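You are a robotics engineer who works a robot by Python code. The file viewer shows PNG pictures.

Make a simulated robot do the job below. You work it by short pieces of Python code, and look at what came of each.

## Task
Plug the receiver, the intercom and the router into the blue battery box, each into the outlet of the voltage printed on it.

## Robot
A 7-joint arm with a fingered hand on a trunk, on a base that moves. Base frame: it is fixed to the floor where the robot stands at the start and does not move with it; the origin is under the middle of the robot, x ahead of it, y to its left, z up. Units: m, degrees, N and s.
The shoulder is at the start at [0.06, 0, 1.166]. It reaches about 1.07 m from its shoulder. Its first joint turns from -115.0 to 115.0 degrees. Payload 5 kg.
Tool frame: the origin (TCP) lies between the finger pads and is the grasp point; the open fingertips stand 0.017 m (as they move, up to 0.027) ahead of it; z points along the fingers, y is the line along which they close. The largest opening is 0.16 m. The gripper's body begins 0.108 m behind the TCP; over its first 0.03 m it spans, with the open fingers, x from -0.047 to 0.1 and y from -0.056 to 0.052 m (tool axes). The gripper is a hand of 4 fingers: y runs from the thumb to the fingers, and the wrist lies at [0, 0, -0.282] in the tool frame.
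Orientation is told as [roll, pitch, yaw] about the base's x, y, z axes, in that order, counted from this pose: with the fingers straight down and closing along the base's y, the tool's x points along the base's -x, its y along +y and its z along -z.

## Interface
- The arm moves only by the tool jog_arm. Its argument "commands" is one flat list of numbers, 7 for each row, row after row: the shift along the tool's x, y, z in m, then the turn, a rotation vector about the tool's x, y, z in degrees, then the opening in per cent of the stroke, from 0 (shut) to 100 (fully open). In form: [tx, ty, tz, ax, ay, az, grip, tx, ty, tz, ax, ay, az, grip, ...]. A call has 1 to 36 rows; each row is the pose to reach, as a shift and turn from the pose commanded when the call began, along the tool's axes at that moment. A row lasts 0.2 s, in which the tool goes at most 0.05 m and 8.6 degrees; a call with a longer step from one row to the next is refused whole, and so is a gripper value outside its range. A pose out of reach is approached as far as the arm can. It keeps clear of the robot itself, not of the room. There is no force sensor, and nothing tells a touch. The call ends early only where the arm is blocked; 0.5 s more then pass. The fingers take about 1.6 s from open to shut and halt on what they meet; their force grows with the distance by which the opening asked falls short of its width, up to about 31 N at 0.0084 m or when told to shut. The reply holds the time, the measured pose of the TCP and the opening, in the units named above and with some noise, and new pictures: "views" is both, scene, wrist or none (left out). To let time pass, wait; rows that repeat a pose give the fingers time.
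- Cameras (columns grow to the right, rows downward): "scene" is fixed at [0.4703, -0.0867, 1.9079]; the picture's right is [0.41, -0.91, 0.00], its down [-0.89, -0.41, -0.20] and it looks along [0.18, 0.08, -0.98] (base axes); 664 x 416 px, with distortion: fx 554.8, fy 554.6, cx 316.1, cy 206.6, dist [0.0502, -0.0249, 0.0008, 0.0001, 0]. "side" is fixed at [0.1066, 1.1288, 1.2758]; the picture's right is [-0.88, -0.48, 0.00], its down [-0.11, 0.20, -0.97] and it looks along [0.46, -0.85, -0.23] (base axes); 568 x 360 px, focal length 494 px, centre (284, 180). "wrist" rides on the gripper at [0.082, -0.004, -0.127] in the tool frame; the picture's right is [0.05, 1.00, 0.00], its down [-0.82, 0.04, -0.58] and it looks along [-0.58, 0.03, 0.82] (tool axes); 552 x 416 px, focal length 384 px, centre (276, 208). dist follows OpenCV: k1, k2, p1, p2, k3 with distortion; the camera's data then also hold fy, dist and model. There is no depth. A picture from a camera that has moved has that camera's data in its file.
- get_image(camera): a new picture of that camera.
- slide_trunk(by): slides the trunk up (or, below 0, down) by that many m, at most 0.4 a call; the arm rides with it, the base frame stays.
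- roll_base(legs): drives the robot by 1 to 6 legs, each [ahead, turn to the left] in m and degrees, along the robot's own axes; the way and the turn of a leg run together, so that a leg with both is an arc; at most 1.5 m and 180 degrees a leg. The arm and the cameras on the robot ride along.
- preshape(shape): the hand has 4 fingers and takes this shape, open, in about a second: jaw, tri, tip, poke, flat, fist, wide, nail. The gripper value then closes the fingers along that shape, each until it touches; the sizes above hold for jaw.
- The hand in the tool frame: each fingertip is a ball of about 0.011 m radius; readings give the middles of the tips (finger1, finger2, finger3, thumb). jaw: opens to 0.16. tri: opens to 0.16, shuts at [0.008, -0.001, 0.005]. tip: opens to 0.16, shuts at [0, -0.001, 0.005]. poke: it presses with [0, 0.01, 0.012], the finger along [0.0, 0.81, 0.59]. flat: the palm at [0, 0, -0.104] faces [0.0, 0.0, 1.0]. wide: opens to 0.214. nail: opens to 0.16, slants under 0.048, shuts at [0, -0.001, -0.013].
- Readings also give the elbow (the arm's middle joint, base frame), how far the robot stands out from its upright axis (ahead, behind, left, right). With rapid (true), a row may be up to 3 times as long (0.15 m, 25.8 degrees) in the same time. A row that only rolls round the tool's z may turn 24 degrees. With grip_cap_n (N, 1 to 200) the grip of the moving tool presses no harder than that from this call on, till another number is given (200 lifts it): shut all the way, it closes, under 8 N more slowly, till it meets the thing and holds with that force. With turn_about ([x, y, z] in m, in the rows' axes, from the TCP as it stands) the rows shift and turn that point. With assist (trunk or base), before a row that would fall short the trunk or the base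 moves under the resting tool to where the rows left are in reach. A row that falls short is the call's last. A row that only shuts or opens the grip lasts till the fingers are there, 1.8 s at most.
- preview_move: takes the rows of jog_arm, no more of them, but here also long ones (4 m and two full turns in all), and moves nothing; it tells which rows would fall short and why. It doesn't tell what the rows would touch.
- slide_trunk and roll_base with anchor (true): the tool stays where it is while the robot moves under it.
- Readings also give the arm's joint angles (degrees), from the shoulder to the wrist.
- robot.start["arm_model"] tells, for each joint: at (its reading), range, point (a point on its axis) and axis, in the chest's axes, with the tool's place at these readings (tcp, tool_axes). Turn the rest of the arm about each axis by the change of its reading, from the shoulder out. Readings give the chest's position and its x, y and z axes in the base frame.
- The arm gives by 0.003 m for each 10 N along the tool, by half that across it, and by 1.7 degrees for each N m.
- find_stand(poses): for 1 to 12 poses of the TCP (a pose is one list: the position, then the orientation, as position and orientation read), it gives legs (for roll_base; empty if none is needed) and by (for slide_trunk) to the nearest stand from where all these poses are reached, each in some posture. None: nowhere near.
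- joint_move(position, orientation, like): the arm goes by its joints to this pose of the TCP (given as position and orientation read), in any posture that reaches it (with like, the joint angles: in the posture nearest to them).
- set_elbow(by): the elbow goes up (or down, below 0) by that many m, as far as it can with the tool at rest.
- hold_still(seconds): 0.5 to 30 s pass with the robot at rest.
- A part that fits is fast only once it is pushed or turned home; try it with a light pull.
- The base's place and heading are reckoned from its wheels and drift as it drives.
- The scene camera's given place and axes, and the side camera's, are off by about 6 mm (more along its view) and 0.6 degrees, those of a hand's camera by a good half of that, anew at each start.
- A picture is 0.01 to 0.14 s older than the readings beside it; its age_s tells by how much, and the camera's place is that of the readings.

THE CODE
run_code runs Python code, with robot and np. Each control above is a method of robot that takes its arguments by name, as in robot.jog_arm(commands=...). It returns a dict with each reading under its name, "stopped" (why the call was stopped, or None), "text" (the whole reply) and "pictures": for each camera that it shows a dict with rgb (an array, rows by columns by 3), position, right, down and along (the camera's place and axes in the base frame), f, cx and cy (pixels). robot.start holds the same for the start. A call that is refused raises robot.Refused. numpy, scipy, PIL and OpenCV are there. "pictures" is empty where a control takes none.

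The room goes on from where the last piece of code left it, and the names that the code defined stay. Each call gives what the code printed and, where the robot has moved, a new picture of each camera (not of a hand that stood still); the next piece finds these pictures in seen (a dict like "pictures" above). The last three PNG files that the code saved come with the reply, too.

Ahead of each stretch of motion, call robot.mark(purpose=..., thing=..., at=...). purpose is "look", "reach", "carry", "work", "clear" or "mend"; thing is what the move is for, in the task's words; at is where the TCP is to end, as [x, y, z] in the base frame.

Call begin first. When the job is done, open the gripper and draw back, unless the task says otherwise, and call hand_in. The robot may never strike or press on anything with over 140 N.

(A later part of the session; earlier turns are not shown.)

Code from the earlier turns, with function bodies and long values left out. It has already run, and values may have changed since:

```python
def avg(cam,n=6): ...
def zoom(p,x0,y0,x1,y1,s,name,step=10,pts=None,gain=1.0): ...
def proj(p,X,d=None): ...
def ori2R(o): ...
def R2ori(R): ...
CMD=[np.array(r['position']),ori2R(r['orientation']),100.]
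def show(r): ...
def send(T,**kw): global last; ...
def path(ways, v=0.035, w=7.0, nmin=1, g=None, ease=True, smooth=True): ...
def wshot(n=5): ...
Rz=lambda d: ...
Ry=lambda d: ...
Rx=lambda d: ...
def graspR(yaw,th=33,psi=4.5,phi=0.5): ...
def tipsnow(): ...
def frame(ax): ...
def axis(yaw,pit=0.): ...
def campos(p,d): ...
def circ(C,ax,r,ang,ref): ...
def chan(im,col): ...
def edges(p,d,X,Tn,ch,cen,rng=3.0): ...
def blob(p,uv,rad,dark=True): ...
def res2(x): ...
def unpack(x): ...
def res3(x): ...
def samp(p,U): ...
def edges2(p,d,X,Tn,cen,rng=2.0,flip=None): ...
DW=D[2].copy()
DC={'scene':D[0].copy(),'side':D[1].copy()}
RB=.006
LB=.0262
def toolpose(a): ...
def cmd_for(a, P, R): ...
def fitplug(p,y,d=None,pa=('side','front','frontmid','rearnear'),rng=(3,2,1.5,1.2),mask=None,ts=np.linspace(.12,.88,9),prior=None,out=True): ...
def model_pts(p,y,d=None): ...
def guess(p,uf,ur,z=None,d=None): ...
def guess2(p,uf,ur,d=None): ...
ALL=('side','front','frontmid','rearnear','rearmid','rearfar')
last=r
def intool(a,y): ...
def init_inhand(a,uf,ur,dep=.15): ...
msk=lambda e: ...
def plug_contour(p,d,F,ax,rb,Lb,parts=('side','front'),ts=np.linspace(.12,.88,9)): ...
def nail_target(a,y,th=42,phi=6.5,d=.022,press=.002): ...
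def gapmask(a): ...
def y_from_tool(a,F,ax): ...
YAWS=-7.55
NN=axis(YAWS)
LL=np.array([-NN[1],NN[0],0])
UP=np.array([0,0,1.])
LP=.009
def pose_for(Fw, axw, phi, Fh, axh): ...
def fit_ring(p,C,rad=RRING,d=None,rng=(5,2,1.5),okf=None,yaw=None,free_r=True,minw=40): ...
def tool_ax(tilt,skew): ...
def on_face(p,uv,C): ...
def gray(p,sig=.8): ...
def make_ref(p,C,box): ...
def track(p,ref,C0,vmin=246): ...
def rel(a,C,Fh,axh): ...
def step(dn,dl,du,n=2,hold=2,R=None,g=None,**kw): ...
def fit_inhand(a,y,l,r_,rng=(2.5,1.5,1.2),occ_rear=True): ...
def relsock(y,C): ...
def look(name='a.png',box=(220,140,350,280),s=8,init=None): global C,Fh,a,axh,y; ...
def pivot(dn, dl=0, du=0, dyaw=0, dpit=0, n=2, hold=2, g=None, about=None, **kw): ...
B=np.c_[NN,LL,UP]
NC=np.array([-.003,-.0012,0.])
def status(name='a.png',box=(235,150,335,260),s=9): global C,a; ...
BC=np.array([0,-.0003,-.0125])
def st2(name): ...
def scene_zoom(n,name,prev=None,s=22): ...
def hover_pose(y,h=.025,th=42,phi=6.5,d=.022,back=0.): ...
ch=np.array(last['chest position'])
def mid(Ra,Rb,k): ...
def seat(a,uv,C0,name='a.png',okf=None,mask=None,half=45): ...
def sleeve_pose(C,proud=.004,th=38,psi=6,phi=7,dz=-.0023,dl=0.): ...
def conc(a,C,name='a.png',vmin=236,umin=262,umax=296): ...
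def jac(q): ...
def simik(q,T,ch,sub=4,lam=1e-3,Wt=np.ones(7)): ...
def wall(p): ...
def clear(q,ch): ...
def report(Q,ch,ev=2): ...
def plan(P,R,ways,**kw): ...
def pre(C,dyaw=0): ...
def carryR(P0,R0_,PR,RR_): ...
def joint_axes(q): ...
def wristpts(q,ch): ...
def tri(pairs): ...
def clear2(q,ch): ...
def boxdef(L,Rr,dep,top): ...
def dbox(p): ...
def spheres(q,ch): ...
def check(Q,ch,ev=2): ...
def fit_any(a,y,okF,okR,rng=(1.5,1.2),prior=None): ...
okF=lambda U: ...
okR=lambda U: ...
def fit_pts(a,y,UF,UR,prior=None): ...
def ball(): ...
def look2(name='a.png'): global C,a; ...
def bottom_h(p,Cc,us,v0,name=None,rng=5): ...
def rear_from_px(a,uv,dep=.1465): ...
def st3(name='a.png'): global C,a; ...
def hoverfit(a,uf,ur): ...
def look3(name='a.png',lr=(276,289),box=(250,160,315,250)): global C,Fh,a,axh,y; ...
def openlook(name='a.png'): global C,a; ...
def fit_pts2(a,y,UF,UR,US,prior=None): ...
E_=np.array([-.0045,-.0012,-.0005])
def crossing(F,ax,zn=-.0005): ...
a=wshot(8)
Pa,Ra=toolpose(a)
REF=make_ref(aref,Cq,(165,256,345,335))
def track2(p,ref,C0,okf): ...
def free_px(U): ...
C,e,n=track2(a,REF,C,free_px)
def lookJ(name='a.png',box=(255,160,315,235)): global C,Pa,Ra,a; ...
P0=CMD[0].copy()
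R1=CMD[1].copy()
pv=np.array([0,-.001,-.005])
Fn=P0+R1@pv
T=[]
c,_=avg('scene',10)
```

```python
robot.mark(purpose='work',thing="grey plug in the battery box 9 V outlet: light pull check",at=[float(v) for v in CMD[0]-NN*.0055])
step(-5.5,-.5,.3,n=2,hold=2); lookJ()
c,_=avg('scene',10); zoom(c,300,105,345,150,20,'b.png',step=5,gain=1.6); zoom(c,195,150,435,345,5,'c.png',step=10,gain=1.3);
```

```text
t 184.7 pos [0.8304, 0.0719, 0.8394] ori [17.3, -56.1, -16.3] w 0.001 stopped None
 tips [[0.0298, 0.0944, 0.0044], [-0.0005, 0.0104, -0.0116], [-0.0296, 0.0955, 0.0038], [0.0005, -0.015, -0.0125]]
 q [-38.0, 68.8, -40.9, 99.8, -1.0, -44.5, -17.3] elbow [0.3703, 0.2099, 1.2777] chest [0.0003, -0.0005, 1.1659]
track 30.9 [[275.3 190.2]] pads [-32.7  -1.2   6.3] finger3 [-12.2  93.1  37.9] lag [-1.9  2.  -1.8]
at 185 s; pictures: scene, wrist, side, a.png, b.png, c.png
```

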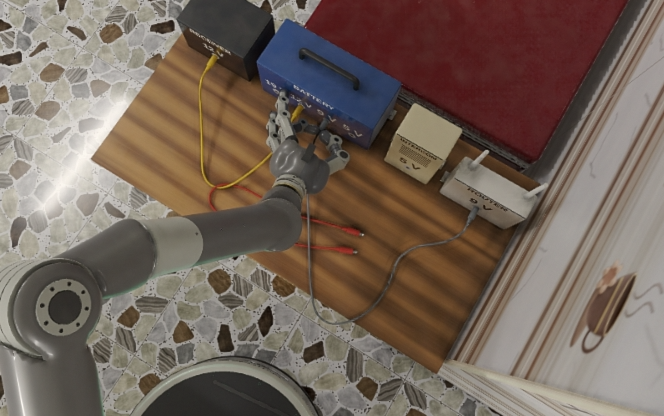

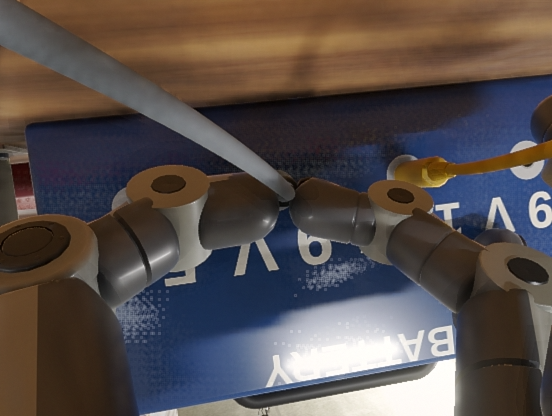

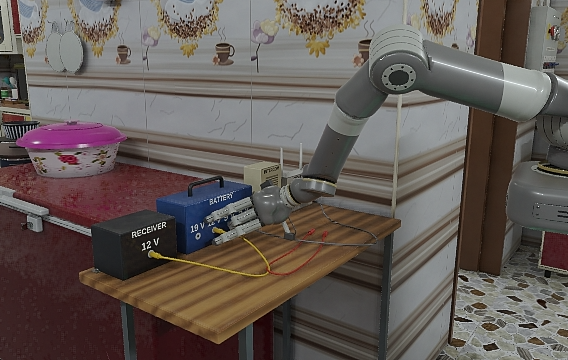

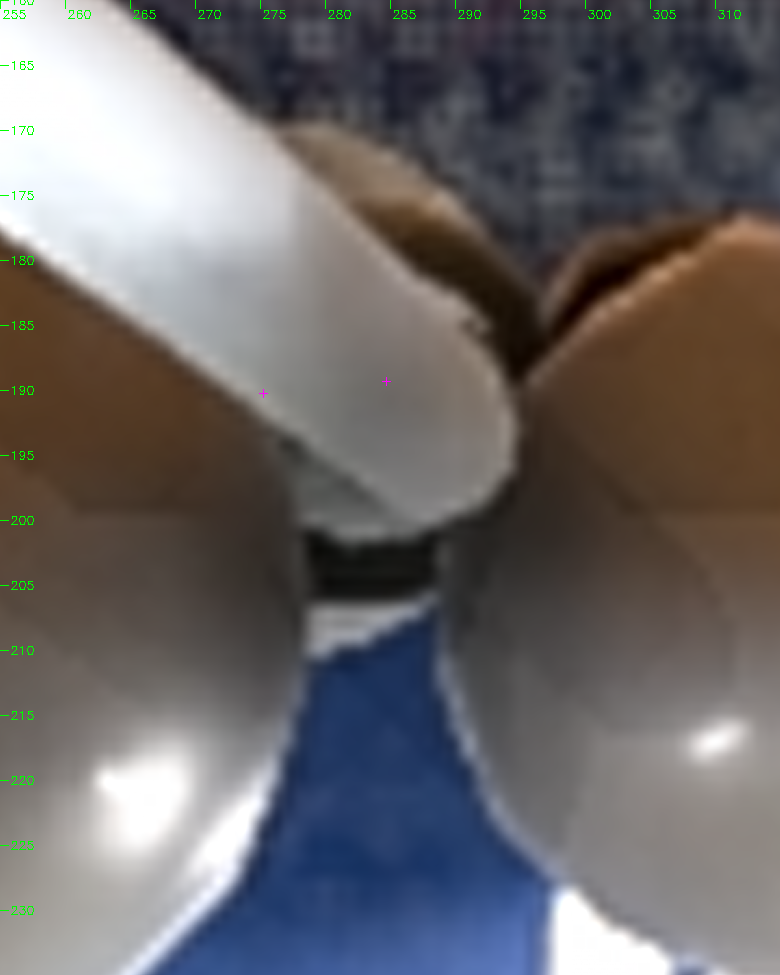

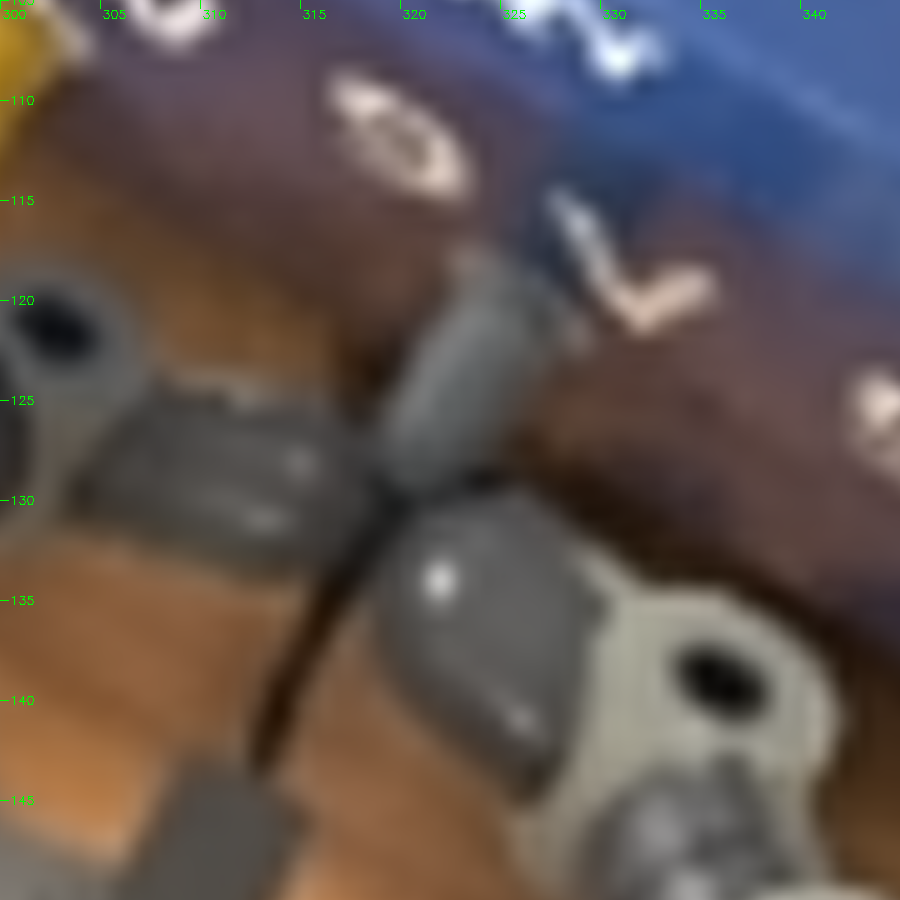

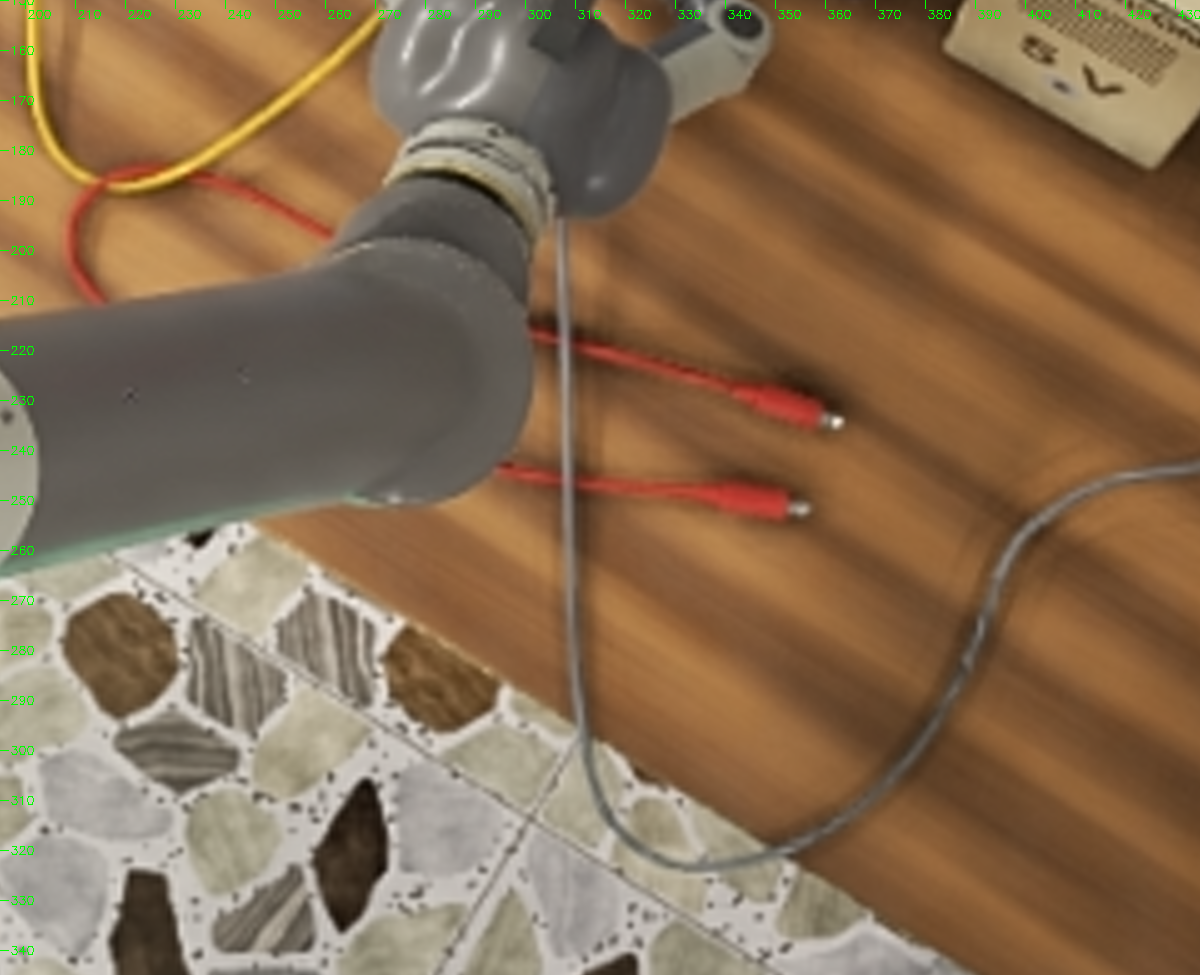

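```python
zoom(c,330,220,370,260,24,'a.png',step=5,gain=1.3)
off=np.array([.001,.003,0,0,0])
rB=guess(c,(352.2,251.4),(339.2,249.6),d=DC['scene'])+off; rA=guess(c,(358.8,233),(346.6,229.6),d=DC['scene'])+off; print(rB,rA)
PB,RB_=hover_pose(rB,th=31,phi=6.5,d=.023,h=.026)
Pc,R0_=CMD[0].copy(),CMD[1].copy(); P1=Pc+NN*.001+UP*.001
T0=[(P1,R0_,7),(P1,R0_,13),(P1,R0_,13),(P1-NN*.003+UP*.008,R0_,13),(Pc-NN*.009+UP*.024,R0_,13),(Pc-NN*.009+UP*.024,R0_,13)]
for w1 in (0,1):
    sv=list(CMD); CMD[2]=13
    ways=[(np.array([.765,.045,.895]),mid(R0_,RB_,.25)),(PB+np.array([.02,.015,.04]),mid(R0_,RB_,.85)),(PB,RB_)] if w1==0 else \
         [(np.array([.765,.045,.895]),graspR(-25,52,0,8)),(PB+np.array([.02,.015,.04]),graspR(-68,40,0,6.5)),(PB,RB_)]
    T1=plan(T0[-1][0],R0_,ways,v=.03,w=7); CMD[:]=sv; T1+=[T1[-1]]*2
    Q=simik(last['joint angles'],T0+T1,ch,sub=2); check(Q,ch,3); print(clear(Q[-1],ch)[1])
    if w1==0: T1a=T1; Qa=Q
```

```text
[  0.6313  -0.0884   0.807  -73.7923   0.    ] [  0.6709  -0.0858   0.807  -81.6976   0.    ]
0 [-38.  69. -41. 100.  -2. -44. -17.] box 0.009 f3c bat wall 0.335 wr2 table 0.014 cam
3 [-38.  67. -41. 101.  -2. -44. -17.] box 0.012 f3c bat wall 0.335 wr2 table 0.022 cam
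6 [-40.  63. -42. 105.  -3. -41. -17.] box 0.022 f3c bat wall 0.340 wr2 table 0.048 cam
9 [-47.  55. -44. 113.  -2. -22. -15.] box 0.040 f3c bat wall 0.328 thumb table 0.086 f1c
12 [-49.  52. -45. 115.  -0.  -5. -14.] box 0.059 f3 bat wall 0.295 thumb table 0.081 f1c
15 [-46.  51. -45. 114.   1.  13. -12.] box 0.072 f3 bat wall 0.271 thumb table 0.061 f1c
18 [-42.  55. -42. 110.   3.  19. -10.] box 0.079 f3 itc wall 0.267 thumb table 0.019 f1c
19 [-42.  55. -42. 110.   3.  19. -10.] box 0.079 f3 itc wall 0.267 thumb table 0.019 f1c
[0.3274 0.2047 1.3614]
0 [-38.  69. -41. 100.  -2. -44. -17.] box 0.009 f3c bat wall 0.335 wr2 table 0.014 cam
3 [-38.  67. -41. 101.  -2. -44. -17.] box 0.012 f3c bat wall 0.335 wr2 table 0.022 cam
6 [-41.  64. -42. 105.  -2. -41. -17.] box 0.020 f3c bat wall 0.344 wr2 table 0.045 cam
9 [-52.  61. -49. 109.   4. -18. -19.] box 0.026 f3c bat wall 0.343 thumb table 0.077 f1c
12 [-56.  60. -52. 111.   7.   0. -17.] box 0.043 f3c bat wall 0.316 thumb table 0.075 f1c
15 [-55.  60. -53. 111.   9.  16. -15.] box 0.062 f3 bat wall 0.287 thumb table 0.061 f1c
18 [-44.  57. -45. 110.  12.  20. -18.] box 0.079 f3 itc wall 0.267 thumb table 0.019 f1c
20 [-44.  57. -45. 110.  12.  20. -18.] box 0.079 f3 itc wall 0.267 thumb table 0.019 f1c
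[0.3244 0.2155 1.3537]
at 185 s; pictures: a.png
```

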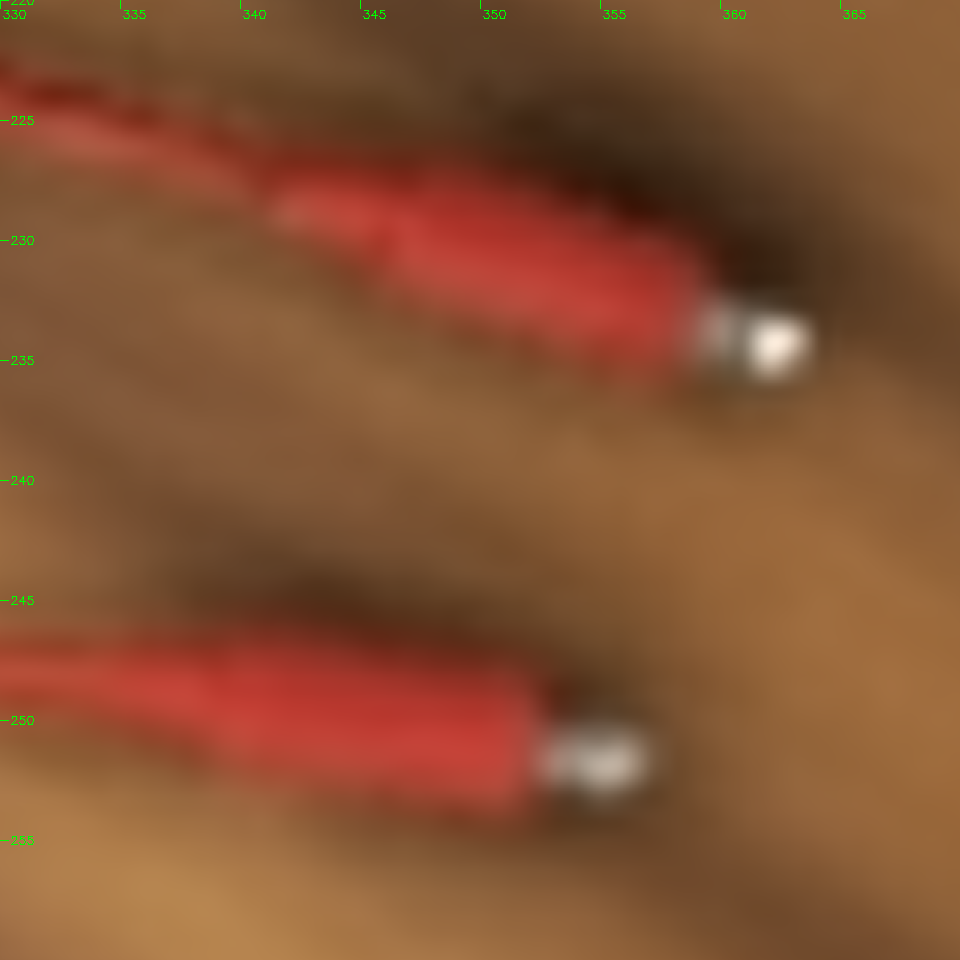

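```python
robot.mark(purpose='clear',thing="grey plug in the battery box 9 V outlet",at=[float(v) for v in T0[-1][0]])
send(T0)
a=wshot(8); u=proj(a,C,DW)[0]; print(u); zoom(a,u[0]-45,u[1]-45,u[0]+45,u[1]+45,10,'a.png',gain=1.6,pts=proj(a,np.array([C,C-NN*LB]),DW));
```

```text
t 187.0 pos [0.8202, 0.0733, 0.8624] ori [17.3, -56.0, -16.2] w 0.0196 stopped None
 tips [[0.0304, 0.1247, -0.0152], [-0.0002, 0.021, -0.0104], [-0.0297, 0.1255, -0.0152], [-0.0007, -0.0241, -0.0124]]
 q [-39.1, 65.3, -41.5, 102.9, -2.7, -44.3, -17.5] elbow [0.3611, 0.2087, 1.3026] chest [0.0002, -0.0004, 1.1658]
[266.5994 139.2911]
at 187 s; pictures: scene, wrist, side, a.png
```

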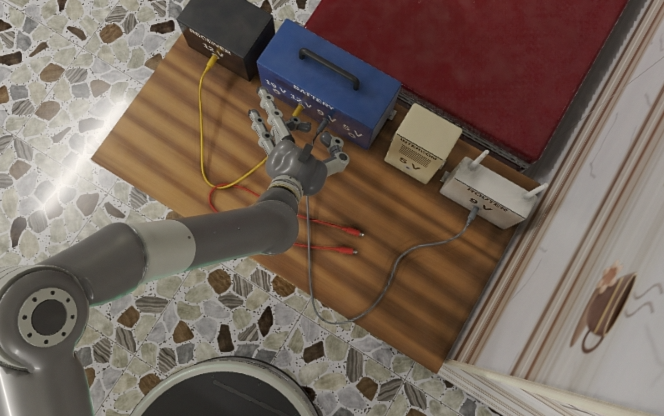

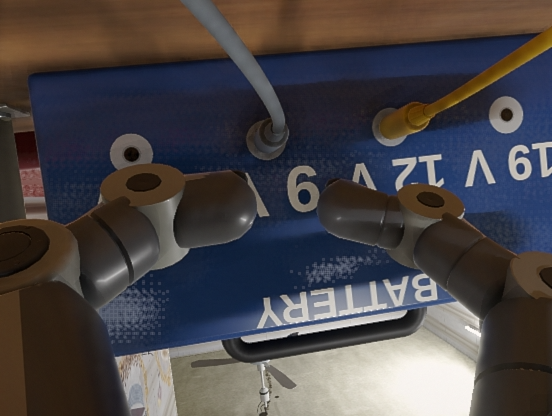

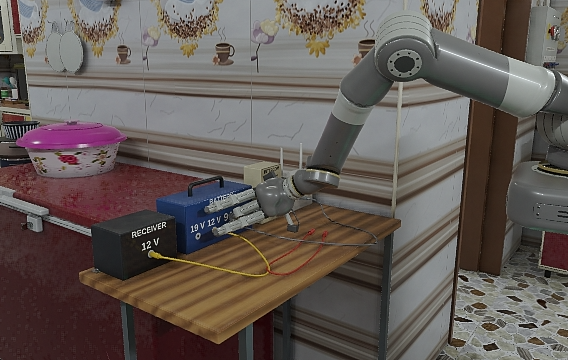

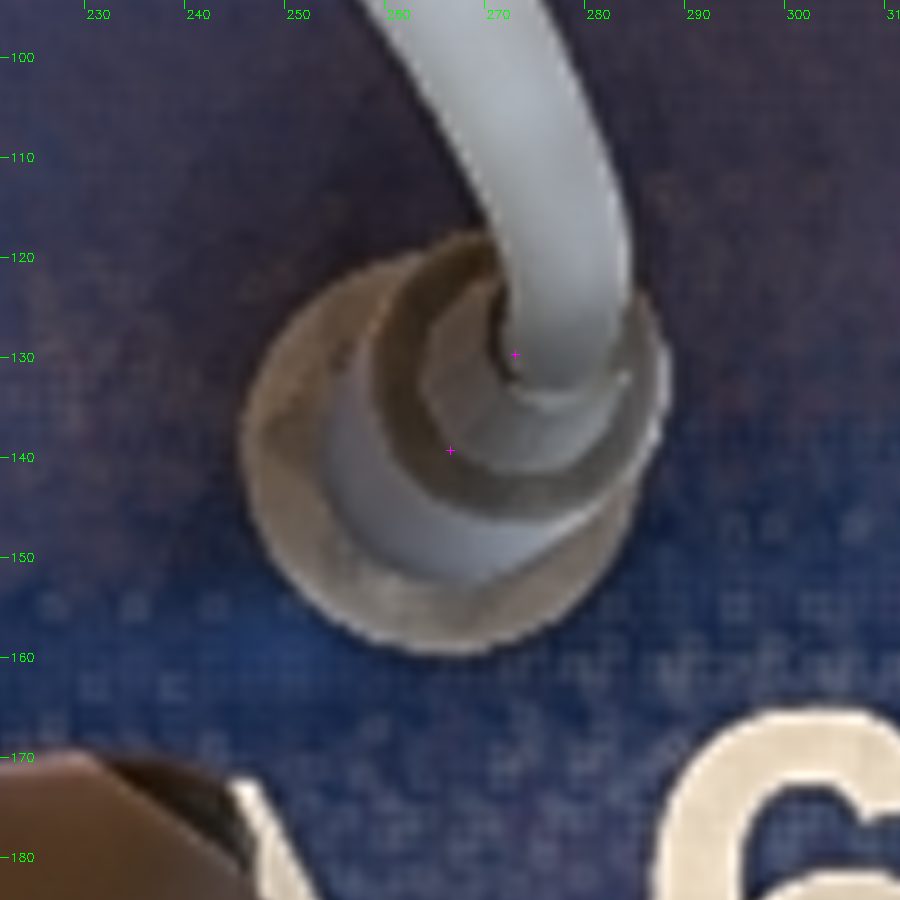

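```python
C9,r9,u9,_=fit_ring(a,on_face(a,(266,139.5),C),rng=(2,1.2),minw=12,okf=lambda E:(E[:,1]>147)|(E[:,0]<256))
C5,r5,u5,_=fit_ring(a,on_face(a,(131,154),C9),rng=(2,1.2),minw=15,okf=lambda E:E[:,1]<160); print(C9,r9,C5,r5,((C5-C9)@B*1e3).round(1))
robot.mark(purpose='reach',thing="red lead's nearer plug (for the battery box 5 V outlet)",at=[float(v) for v in PB-UP*.027])
send(T1a)
a=wshot(); zoom(a,230,90,330,190,9,'a.png',gain=1.3,pts=model_pts(a,rB));
```

```text
[0.8523 0.067  0.8404] 0.009216252238826958 [0.8443 0.0069 0.8404] 0.00921592700020512 [  0.  -60.6   0. ]
t 190.2 pos [0.6262, -0.0633, 0.8316] ori [7.8, -30.9, -77.9] w 0.0201 stopped None
 tips [[0.0304, 0.1247, -0.0152], [-0.0002, 0.021, -0.0104], [-0.0297, 0.1255, -0.0152], [-0.0003, -0.0236, -0.0138]]
 q [-41.9, 55.5, -42.0, 109.9, 3.2, 19.3, -10.0] elbow [0.3279, 0.202, 1.3609] chest [0.0001, 0.0, 1.166]
at 190 s; pictures: scene, wrist, side, a.png
```

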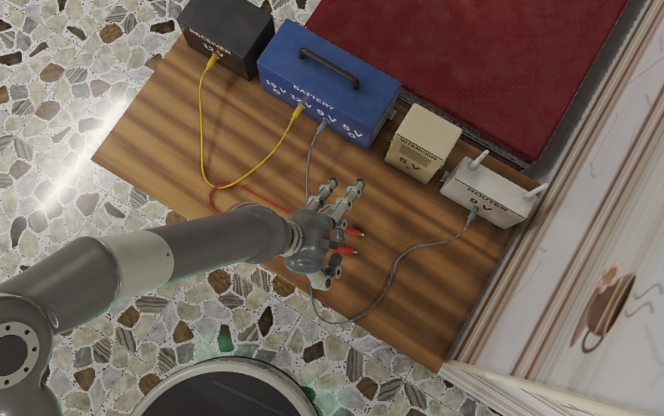

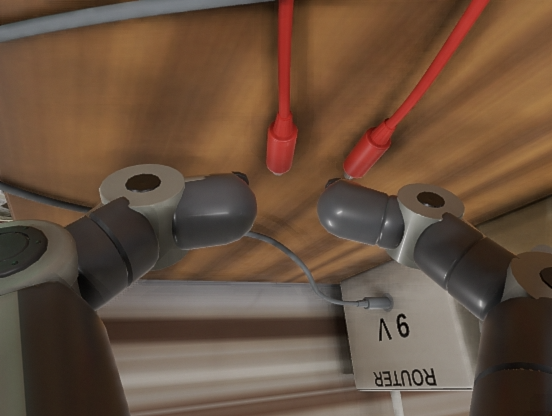

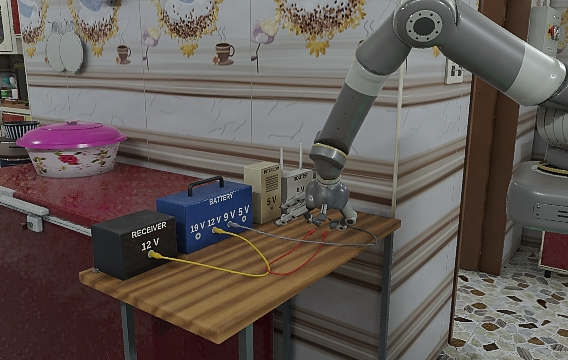

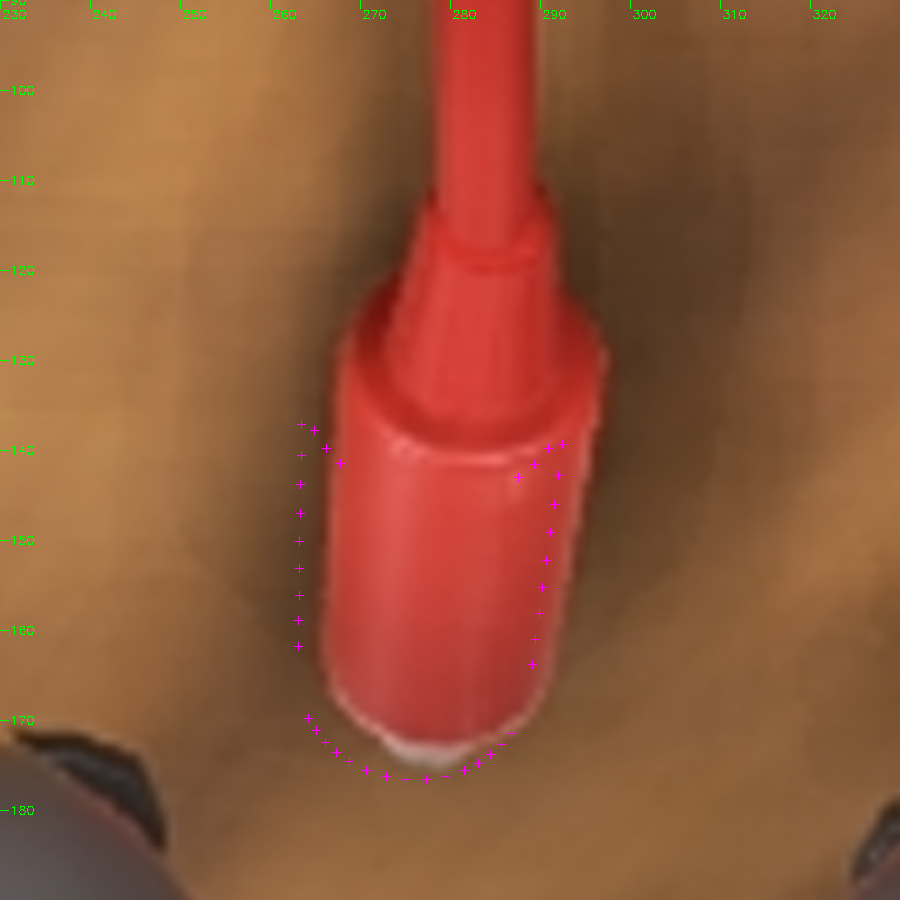

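```python
a=wshot(8)
y,E=hoverfit(a,(278.8,161.8),(282.4,129.3)); zoom(a,250,105,315,185,11,'a.png',gain=1.3,pts=E)
zoom(a,345,280,410,330,15,'b.png',gain=1.9,step=5)
Pa,Ra=toolpose(a); print('lag',(CMD[0]-Pa).round(4),(CMD[0]-np.array(last['position'])).round(4))
Pt,Rt=nail_target(a,y,th=31,phi=6,d=.0228,press=.001); print(Pt-CMD[0],R2ori(Rt))
```

```text
plug [  0.6326  -0.0883   0.8054 -75.2523   1.6478] rms px 0.53 sd [0.0003 0.0009 0.0005 0.251  0.3558]
lag [0.0004 0.0014 0.0007] [-0.0007 -0.0002  0.0002]
[ 0.0024  0.0015 -0.0263] [  6.8314 -30.7533 -78.6493]
at 190 s; pictures: a.png, b.png
```

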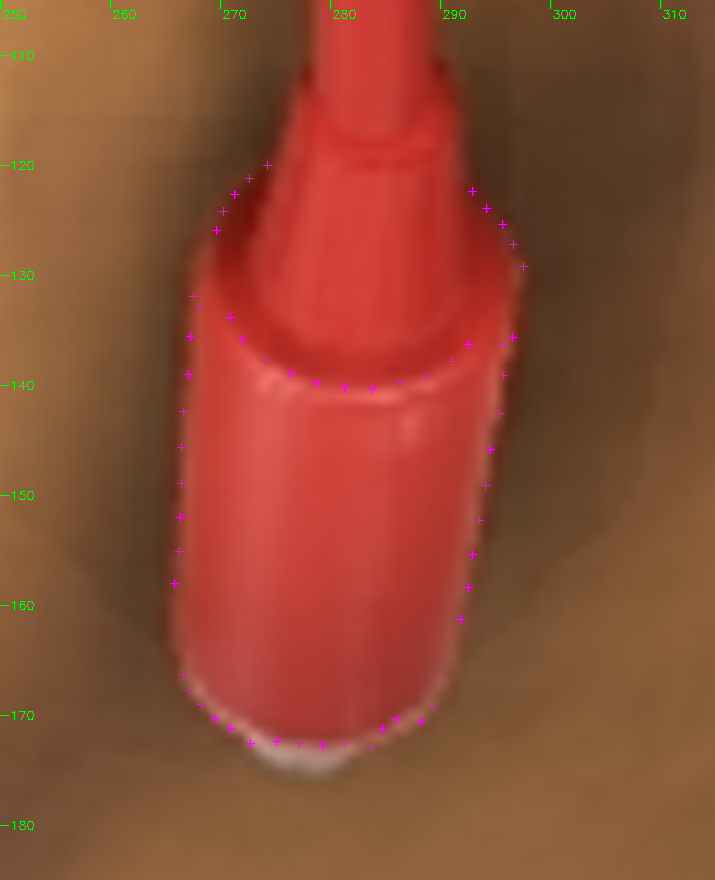

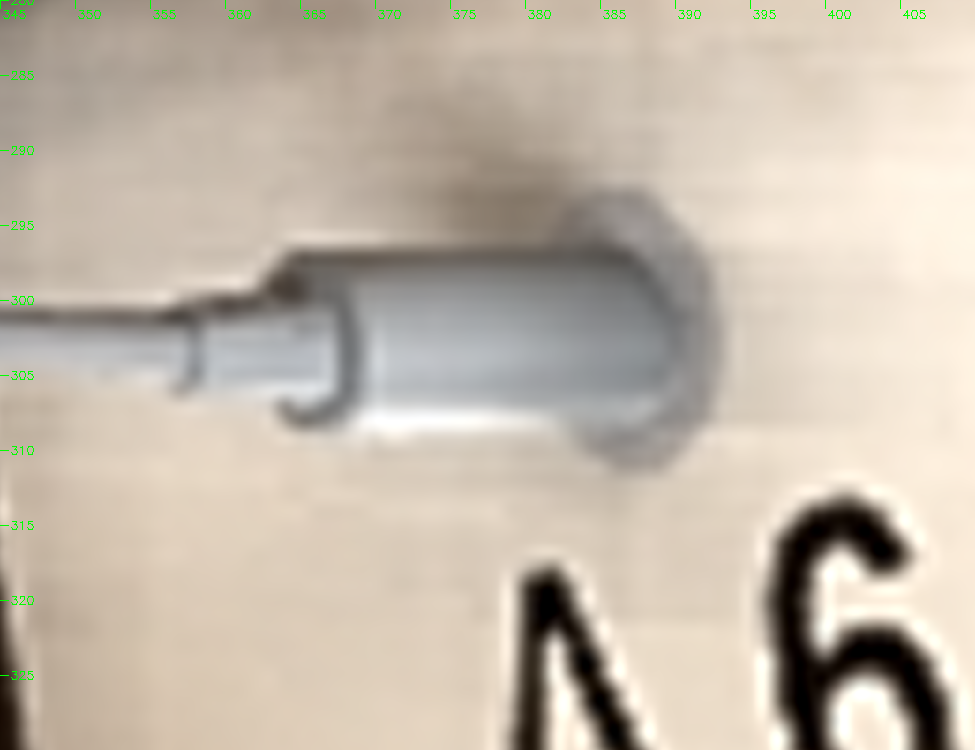

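```python
P0,R0_=CMD[0].copy(),CMD[1].copy(); Pt=Pt-UP*.0008
send([(P0+(Pt-P0)*k,mid(R0_,Rt,min(1,k*1.4)),13) for k in(.35,.7,.92,1,1,1)])
a=wshot(); zoom(a,220,140,350,270,7,'a.png',gain=1.3,pts=model_pts(a,y)); print(toolpose(a)[0]-CMD[0],np.array(last['position'])-CMD[0])
```

```text
t 191.4 pos [0.6287, -0.0609, 0.8052] ori [7.0, -31.0, -78.9] w 0.0201 stopped None
 tips [[0.0304, 0.1247, -0.0152], [-0.0002, 0.021, -0.0104], [-0.0297, 0.1255, -0.0152], [-0.0003, -0.0236, -0.0138]]
 q [-41.1, 59.4, -40.8, 107.2, 4.2, 20.0, -8.3] elbow [0.338, 0.2077, 1.3391] chest [0.0, -0.0003, 1.166]
[-0.0003 -0.002   0.0015] [0.0008 0.001  0.0005]
at 191 s; pictures: scene, wrist, side, a.png
```

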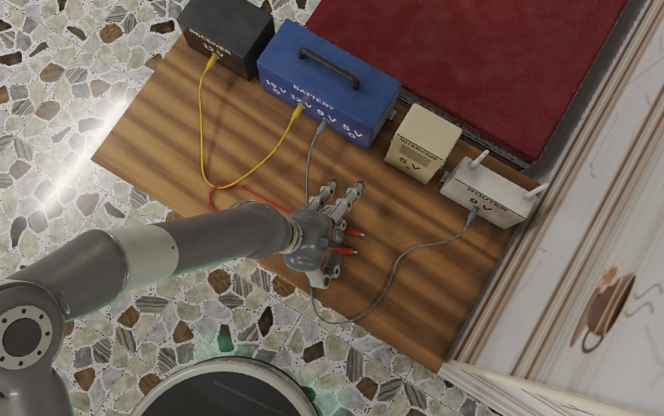

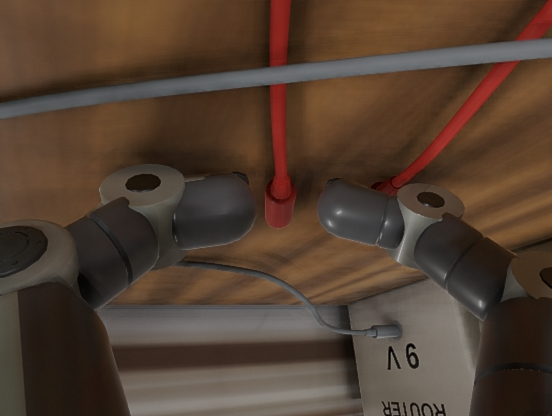

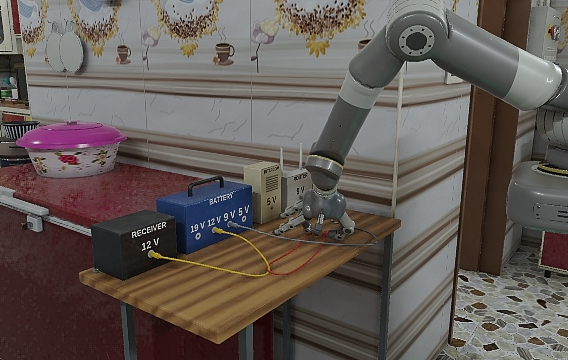

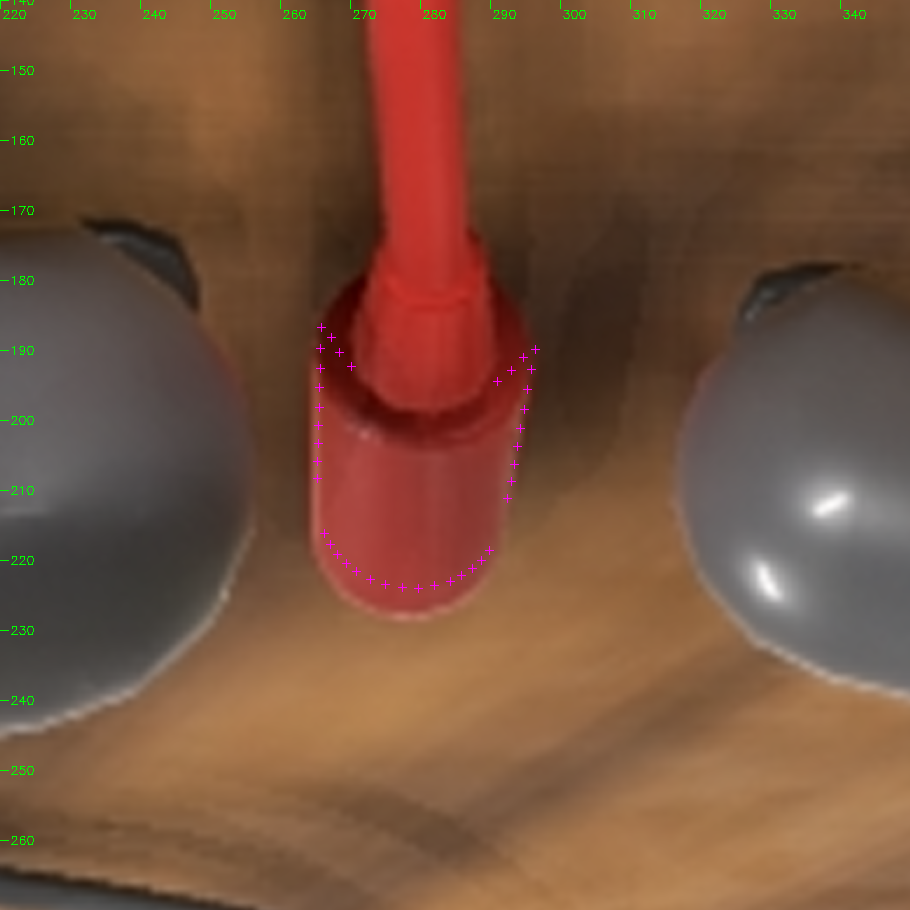

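```python
y2=init_inhand(a,(278.2,216),(280.5,190.3),dep=.148); y2,E=fitplug(a,y2,pa=ALL,rng=(1.5,1.2),mask=lambda e:not(272<e[0]<290 and e[1]<186)); F3,ax3=intool(a,y2); crossing(F3,ax3)
zoom(a,250,165,315,240,12,'a.png',gain=1.4,pts=E);
```

```text
plug [  0.6324  -0.0894   0.8066 -75.5866  -0.9109] rms px 0.42 sd [0.0002 0.0007 0.0003 0.2143 0.2505]
front in tool [-0.0225 -0.0018  0.0129] tilt 32.0 skew 0.4
contact d 25.3 mm, x_c -1.0, y -1.6; rear in tool [-0.2 -1.6 -1. ]
at 191 s; pictures: a.png
```

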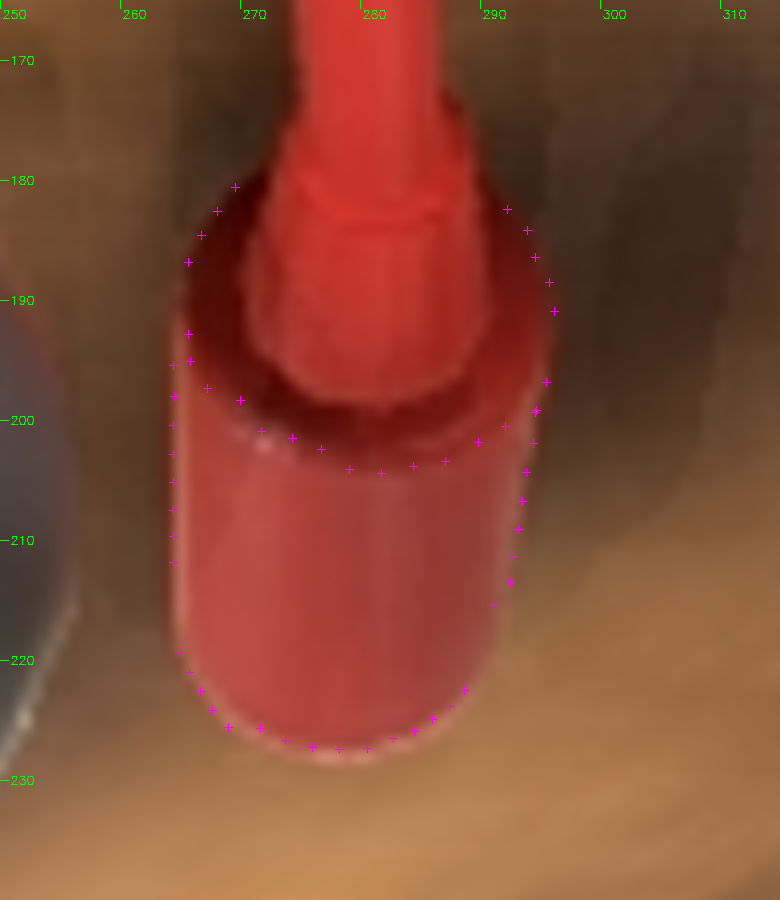

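```python
P1=CMD[0]-UP*.0022+axis(y2[3])*.0007; R1=CMD[1]
send([(P1,R1,13),(P1,R1,13),(P1,R1,0)],grip_cap_n=5)
C=np.array([.8440,.0072,.8404])
robot.mark(purpose='carry',thing="red lead's plug to the battery box 5 V outlet",at=[float(v) for v in C-NN*.05])
send([(P1+UP*h,R1,0) for h in(.004,.011,.018,.022,.022)])
a=wshot(8); zoom(a,250,160,315,240,12,'a.png',gain=1.6,step=5);
```

```text
t 193.3 pos [0.6283, -0.0618, 0.8038] ori [7.1, -30.9, -79.0] w 0.0035 stopped None
 tips [[0.0303, 0.1187, -0.0091], [-0.0002, 0.0101, -0.011], [-0.0302, 0.1138, -0.007], [0.0, -0.0168, -0.0138]]
 q [-40.9, 59.6, -40.6, 107.1, 4.4, 19.6, -8.2] elbow [0.3415, 0.2108, 1.3381] chest [-0.0002, -0.0003, 1.166]
t 194.5 pos [0.6286, -0.0626, 0.826] ori [6.9, -31.0, -79.0] w 0.003 stopped None
 tips [[0.0301, 0.108, -0.0017], [-0.0002, 0.0101, -0.011], [-0.0296, 0.1065, -0.002], [0.0, -0.0168, -0.0138]]
 q [-41.7, 56.9, -41.9, 108.2, 3.0, 21.4, -9.3] elbow [0.3319, 0.2092, 1.3509] chest [-0.0001, -0.0003, 1.166]
at 195 s; pictures: scene, wrist, side, a.png
```

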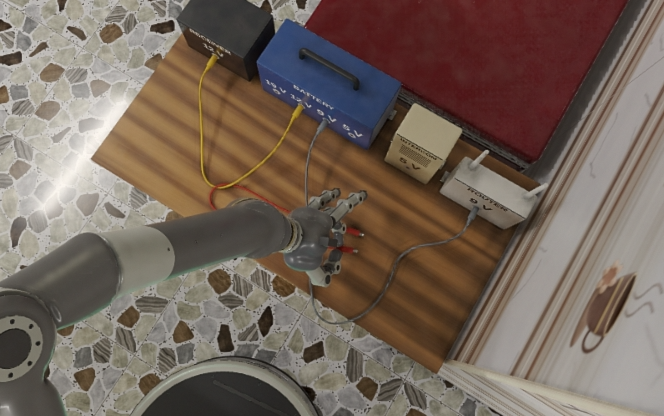

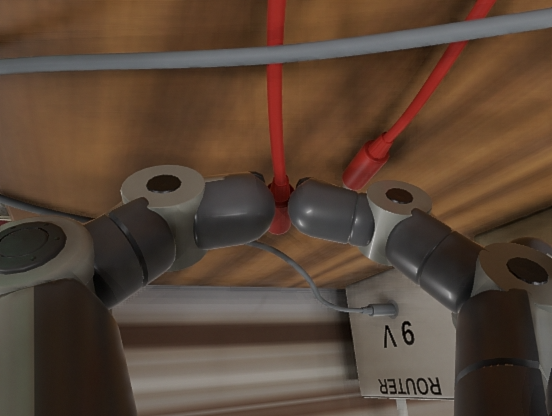

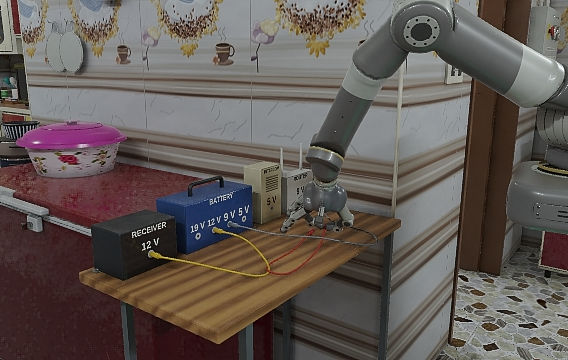

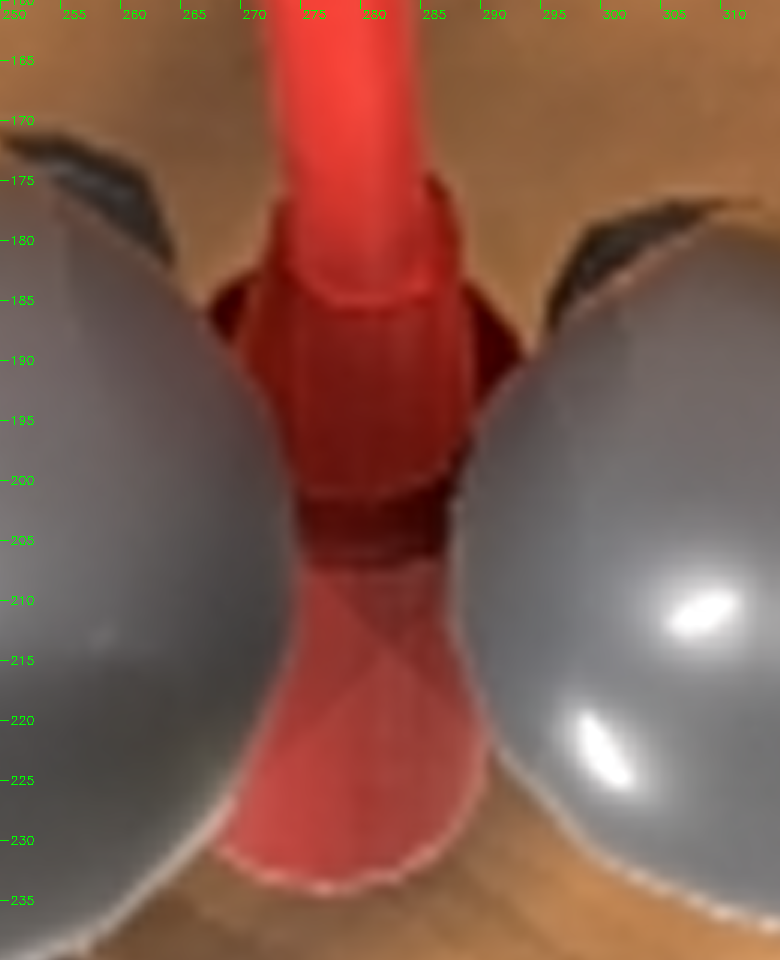

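```python
import inspect
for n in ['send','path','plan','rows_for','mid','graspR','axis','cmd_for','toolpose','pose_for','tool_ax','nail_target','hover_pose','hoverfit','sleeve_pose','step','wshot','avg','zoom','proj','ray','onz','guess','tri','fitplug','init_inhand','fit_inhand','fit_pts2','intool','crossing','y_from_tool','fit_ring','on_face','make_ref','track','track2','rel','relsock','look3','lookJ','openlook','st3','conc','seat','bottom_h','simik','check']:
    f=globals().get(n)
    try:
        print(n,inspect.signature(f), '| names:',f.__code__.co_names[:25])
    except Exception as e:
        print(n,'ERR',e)
print(CMD)
print(RB,LB,LP,NC,BC,E_,YAWS)
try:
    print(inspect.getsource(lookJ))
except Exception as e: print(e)
```

```text
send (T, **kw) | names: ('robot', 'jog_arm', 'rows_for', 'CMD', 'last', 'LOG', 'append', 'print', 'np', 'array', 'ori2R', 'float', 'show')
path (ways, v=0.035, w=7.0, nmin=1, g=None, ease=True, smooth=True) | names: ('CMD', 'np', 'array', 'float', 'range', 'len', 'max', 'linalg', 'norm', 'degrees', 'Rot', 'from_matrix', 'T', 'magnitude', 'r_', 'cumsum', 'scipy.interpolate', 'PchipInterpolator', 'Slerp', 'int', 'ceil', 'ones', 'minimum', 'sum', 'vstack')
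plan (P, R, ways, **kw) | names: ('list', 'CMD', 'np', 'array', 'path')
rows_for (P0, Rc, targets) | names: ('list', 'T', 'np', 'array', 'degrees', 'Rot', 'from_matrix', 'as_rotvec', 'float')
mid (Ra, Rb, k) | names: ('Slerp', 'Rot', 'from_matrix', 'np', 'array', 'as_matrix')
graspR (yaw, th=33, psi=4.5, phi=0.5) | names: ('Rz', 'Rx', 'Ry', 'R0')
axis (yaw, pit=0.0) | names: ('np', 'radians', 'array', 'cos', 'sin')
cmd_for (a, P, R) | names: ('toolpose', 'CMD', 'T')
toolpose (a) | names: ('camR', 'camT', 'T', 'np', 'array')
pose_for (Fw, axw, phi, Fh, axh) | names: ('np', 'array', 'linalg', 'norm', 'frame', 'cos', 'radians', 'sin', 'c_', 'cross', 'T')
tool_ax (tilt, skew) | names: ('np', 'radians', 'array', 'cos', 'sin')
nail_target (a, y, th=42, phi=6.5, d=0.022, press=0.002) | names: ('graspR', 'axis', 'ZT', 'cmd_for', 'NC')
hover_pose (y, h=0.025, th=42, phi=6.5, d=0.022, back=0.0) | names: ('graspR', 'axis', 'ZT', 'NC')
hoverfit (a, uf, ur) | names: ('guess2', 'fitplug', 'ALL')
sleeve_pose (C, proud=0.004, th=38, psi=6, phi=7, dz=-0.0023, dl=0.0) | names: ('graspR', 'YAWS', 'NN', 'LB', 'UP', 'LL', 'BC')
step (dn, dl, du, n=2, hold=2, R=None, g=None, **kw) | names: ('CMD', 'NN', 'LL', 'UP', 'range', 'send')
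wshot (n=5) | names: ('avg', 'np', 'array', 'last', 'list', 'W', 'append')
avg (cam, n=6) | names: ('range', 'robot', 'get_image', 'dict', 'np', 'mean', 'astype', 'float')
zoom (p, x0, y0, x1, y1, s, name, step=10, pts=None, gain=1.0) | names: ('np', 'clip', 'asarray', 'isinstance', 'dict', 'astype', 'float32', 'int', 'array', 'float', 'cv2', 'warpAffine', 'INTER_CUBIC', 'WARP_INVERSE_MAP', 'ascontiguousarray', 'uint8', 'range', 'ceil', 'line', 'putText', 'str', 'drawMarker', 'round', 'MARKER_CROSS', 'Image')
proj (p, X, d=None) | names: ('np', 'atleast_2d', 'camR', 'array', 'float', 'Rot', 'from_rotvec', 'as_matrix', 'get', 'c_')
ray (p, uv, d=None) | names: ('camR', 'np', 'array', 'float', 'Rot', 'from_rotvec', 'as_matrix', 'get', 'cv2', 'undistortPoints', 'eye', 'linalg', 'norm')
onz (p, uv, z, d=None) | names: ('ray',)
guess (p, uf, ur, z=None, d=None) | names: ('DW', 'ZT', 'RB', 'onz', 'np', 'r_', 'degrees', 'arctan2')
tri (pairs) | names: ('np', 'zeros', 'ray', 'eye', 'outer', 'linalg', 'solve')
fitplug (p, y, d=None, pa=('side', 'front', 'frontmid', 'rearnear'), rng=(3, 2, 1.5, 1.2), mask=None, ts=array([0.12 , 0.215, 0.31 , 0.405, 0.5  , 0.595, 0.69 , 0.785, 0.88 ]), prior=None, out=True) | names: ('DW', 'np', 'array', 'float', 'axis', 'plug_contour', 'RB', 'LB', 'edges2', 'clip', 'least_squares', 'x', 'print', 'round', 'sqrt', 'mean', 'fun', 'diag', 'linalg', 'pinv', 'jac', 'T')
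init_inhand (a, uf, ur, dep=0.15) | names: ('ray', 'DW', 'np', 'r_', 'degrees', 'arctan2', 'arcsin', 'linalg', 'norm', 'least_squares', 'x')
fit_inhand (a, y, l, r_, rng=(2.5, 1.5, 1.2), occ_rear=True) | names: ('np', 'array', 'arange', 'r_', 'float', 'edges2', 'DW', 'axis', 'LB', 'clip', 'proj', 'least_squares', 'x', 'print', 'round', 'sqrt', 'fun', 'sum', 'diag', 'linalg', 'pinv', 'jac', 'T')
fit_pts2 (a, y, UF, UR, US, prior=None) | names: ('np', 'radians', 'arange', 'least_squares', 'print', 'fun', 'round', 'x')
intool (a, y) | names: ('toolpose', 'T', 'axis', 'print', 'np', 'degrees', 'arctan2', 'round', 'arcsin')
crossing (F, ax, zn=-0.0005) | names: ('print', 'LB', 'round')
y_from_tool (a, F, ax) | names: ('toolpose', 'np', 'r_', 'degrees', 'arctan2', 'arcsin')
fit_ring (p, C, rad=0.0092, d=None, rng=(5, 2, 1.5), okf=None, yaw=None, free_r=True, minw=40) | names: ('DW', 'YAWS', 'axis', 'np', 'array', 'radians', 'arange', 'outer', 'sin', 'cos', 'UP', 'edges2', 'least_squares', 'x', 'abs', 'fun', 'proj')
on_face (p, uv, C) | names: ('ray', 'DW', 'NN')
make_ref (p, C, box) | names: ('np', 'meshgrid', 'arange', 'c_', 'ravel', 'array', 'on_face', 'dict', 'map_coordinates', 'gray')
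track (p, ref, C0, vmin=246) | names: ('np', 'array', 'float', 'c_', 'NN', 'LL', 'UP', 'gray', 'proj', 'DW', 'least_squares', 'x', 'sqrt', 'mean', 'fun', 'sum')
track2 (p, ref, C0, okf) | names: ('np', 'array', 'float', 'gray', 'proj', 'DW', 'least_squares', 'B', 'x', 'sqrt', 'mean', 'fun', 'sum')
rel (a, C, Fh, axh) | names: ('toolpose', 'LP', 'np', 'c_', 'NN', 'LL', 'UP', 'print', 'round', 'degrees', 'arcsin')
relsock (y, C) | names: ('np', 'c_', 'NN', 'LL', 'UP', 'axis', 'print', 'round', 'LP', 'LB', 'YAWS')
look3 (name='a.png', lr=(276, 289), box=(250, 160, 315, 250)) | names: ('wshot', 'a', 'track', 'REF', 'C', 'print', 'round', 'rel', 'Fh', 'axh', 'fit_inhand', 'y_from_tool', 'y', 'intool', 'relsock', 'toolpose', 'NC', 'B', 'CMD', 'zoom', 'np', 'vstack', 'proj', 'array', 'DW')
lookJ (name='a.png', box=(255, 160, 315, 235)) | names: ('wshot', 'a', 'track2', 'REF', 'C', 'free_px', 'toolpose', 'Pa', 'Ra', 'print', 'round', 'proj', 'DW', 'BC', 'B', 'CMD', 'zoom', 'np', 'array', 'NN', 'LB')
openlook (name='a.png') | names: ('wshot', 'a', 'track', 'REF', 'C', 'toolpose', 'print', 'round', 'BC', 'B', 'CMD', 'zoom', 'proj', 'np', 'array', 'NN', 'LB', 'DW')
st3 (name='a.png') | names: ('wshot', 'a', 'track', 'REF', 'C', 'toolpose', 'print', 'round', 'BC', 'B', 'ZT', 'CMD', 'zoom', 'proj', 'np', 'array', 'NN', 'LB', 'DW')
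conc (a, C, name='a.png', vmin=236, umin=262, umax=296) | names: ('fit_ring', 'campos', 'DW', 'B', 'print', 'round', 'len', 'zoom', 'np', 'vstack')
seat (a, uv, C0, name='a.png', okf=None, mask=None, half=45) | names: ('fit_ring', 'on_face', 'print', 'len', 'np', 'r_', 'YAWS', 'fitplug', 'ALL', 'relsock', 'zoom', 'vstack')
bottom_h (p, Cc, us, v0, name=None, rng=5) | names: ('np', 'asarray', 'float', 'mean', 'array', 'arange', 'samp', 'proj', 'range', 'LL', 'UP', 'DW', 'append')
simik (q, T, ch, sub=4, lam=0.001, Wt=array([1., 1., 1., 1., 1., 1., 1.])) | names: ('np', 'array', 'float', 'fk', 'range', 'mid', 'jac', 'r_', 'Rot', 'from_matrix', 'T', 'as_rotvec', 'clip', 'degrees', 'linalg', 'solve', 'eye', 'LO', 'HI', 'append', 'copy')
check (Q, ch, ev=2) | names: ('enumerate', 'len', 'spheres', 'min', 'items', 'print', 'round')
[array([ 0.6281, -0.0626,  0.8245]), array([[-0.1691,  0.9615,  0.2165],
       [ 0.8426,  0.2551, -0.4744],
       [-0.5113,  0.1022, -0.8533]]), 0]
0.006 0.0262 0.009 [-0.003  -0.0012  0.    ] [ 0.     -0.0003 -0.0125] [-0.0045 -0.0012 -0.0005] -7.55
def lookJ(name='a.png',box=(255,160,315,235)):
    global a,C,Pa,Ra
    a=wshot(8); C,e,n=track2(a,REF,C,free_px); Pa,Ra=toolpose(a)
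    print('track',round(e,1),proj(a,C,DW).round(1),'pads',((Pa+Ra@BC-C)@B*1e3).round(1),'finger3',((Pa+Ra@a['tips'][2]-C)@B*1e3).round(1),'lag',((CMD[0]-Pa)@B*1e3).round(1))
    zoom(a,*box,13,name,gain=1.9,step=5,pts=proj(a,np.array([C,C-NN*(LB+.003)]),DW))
at 195 s; pictures: none, as the robot has not moved
```

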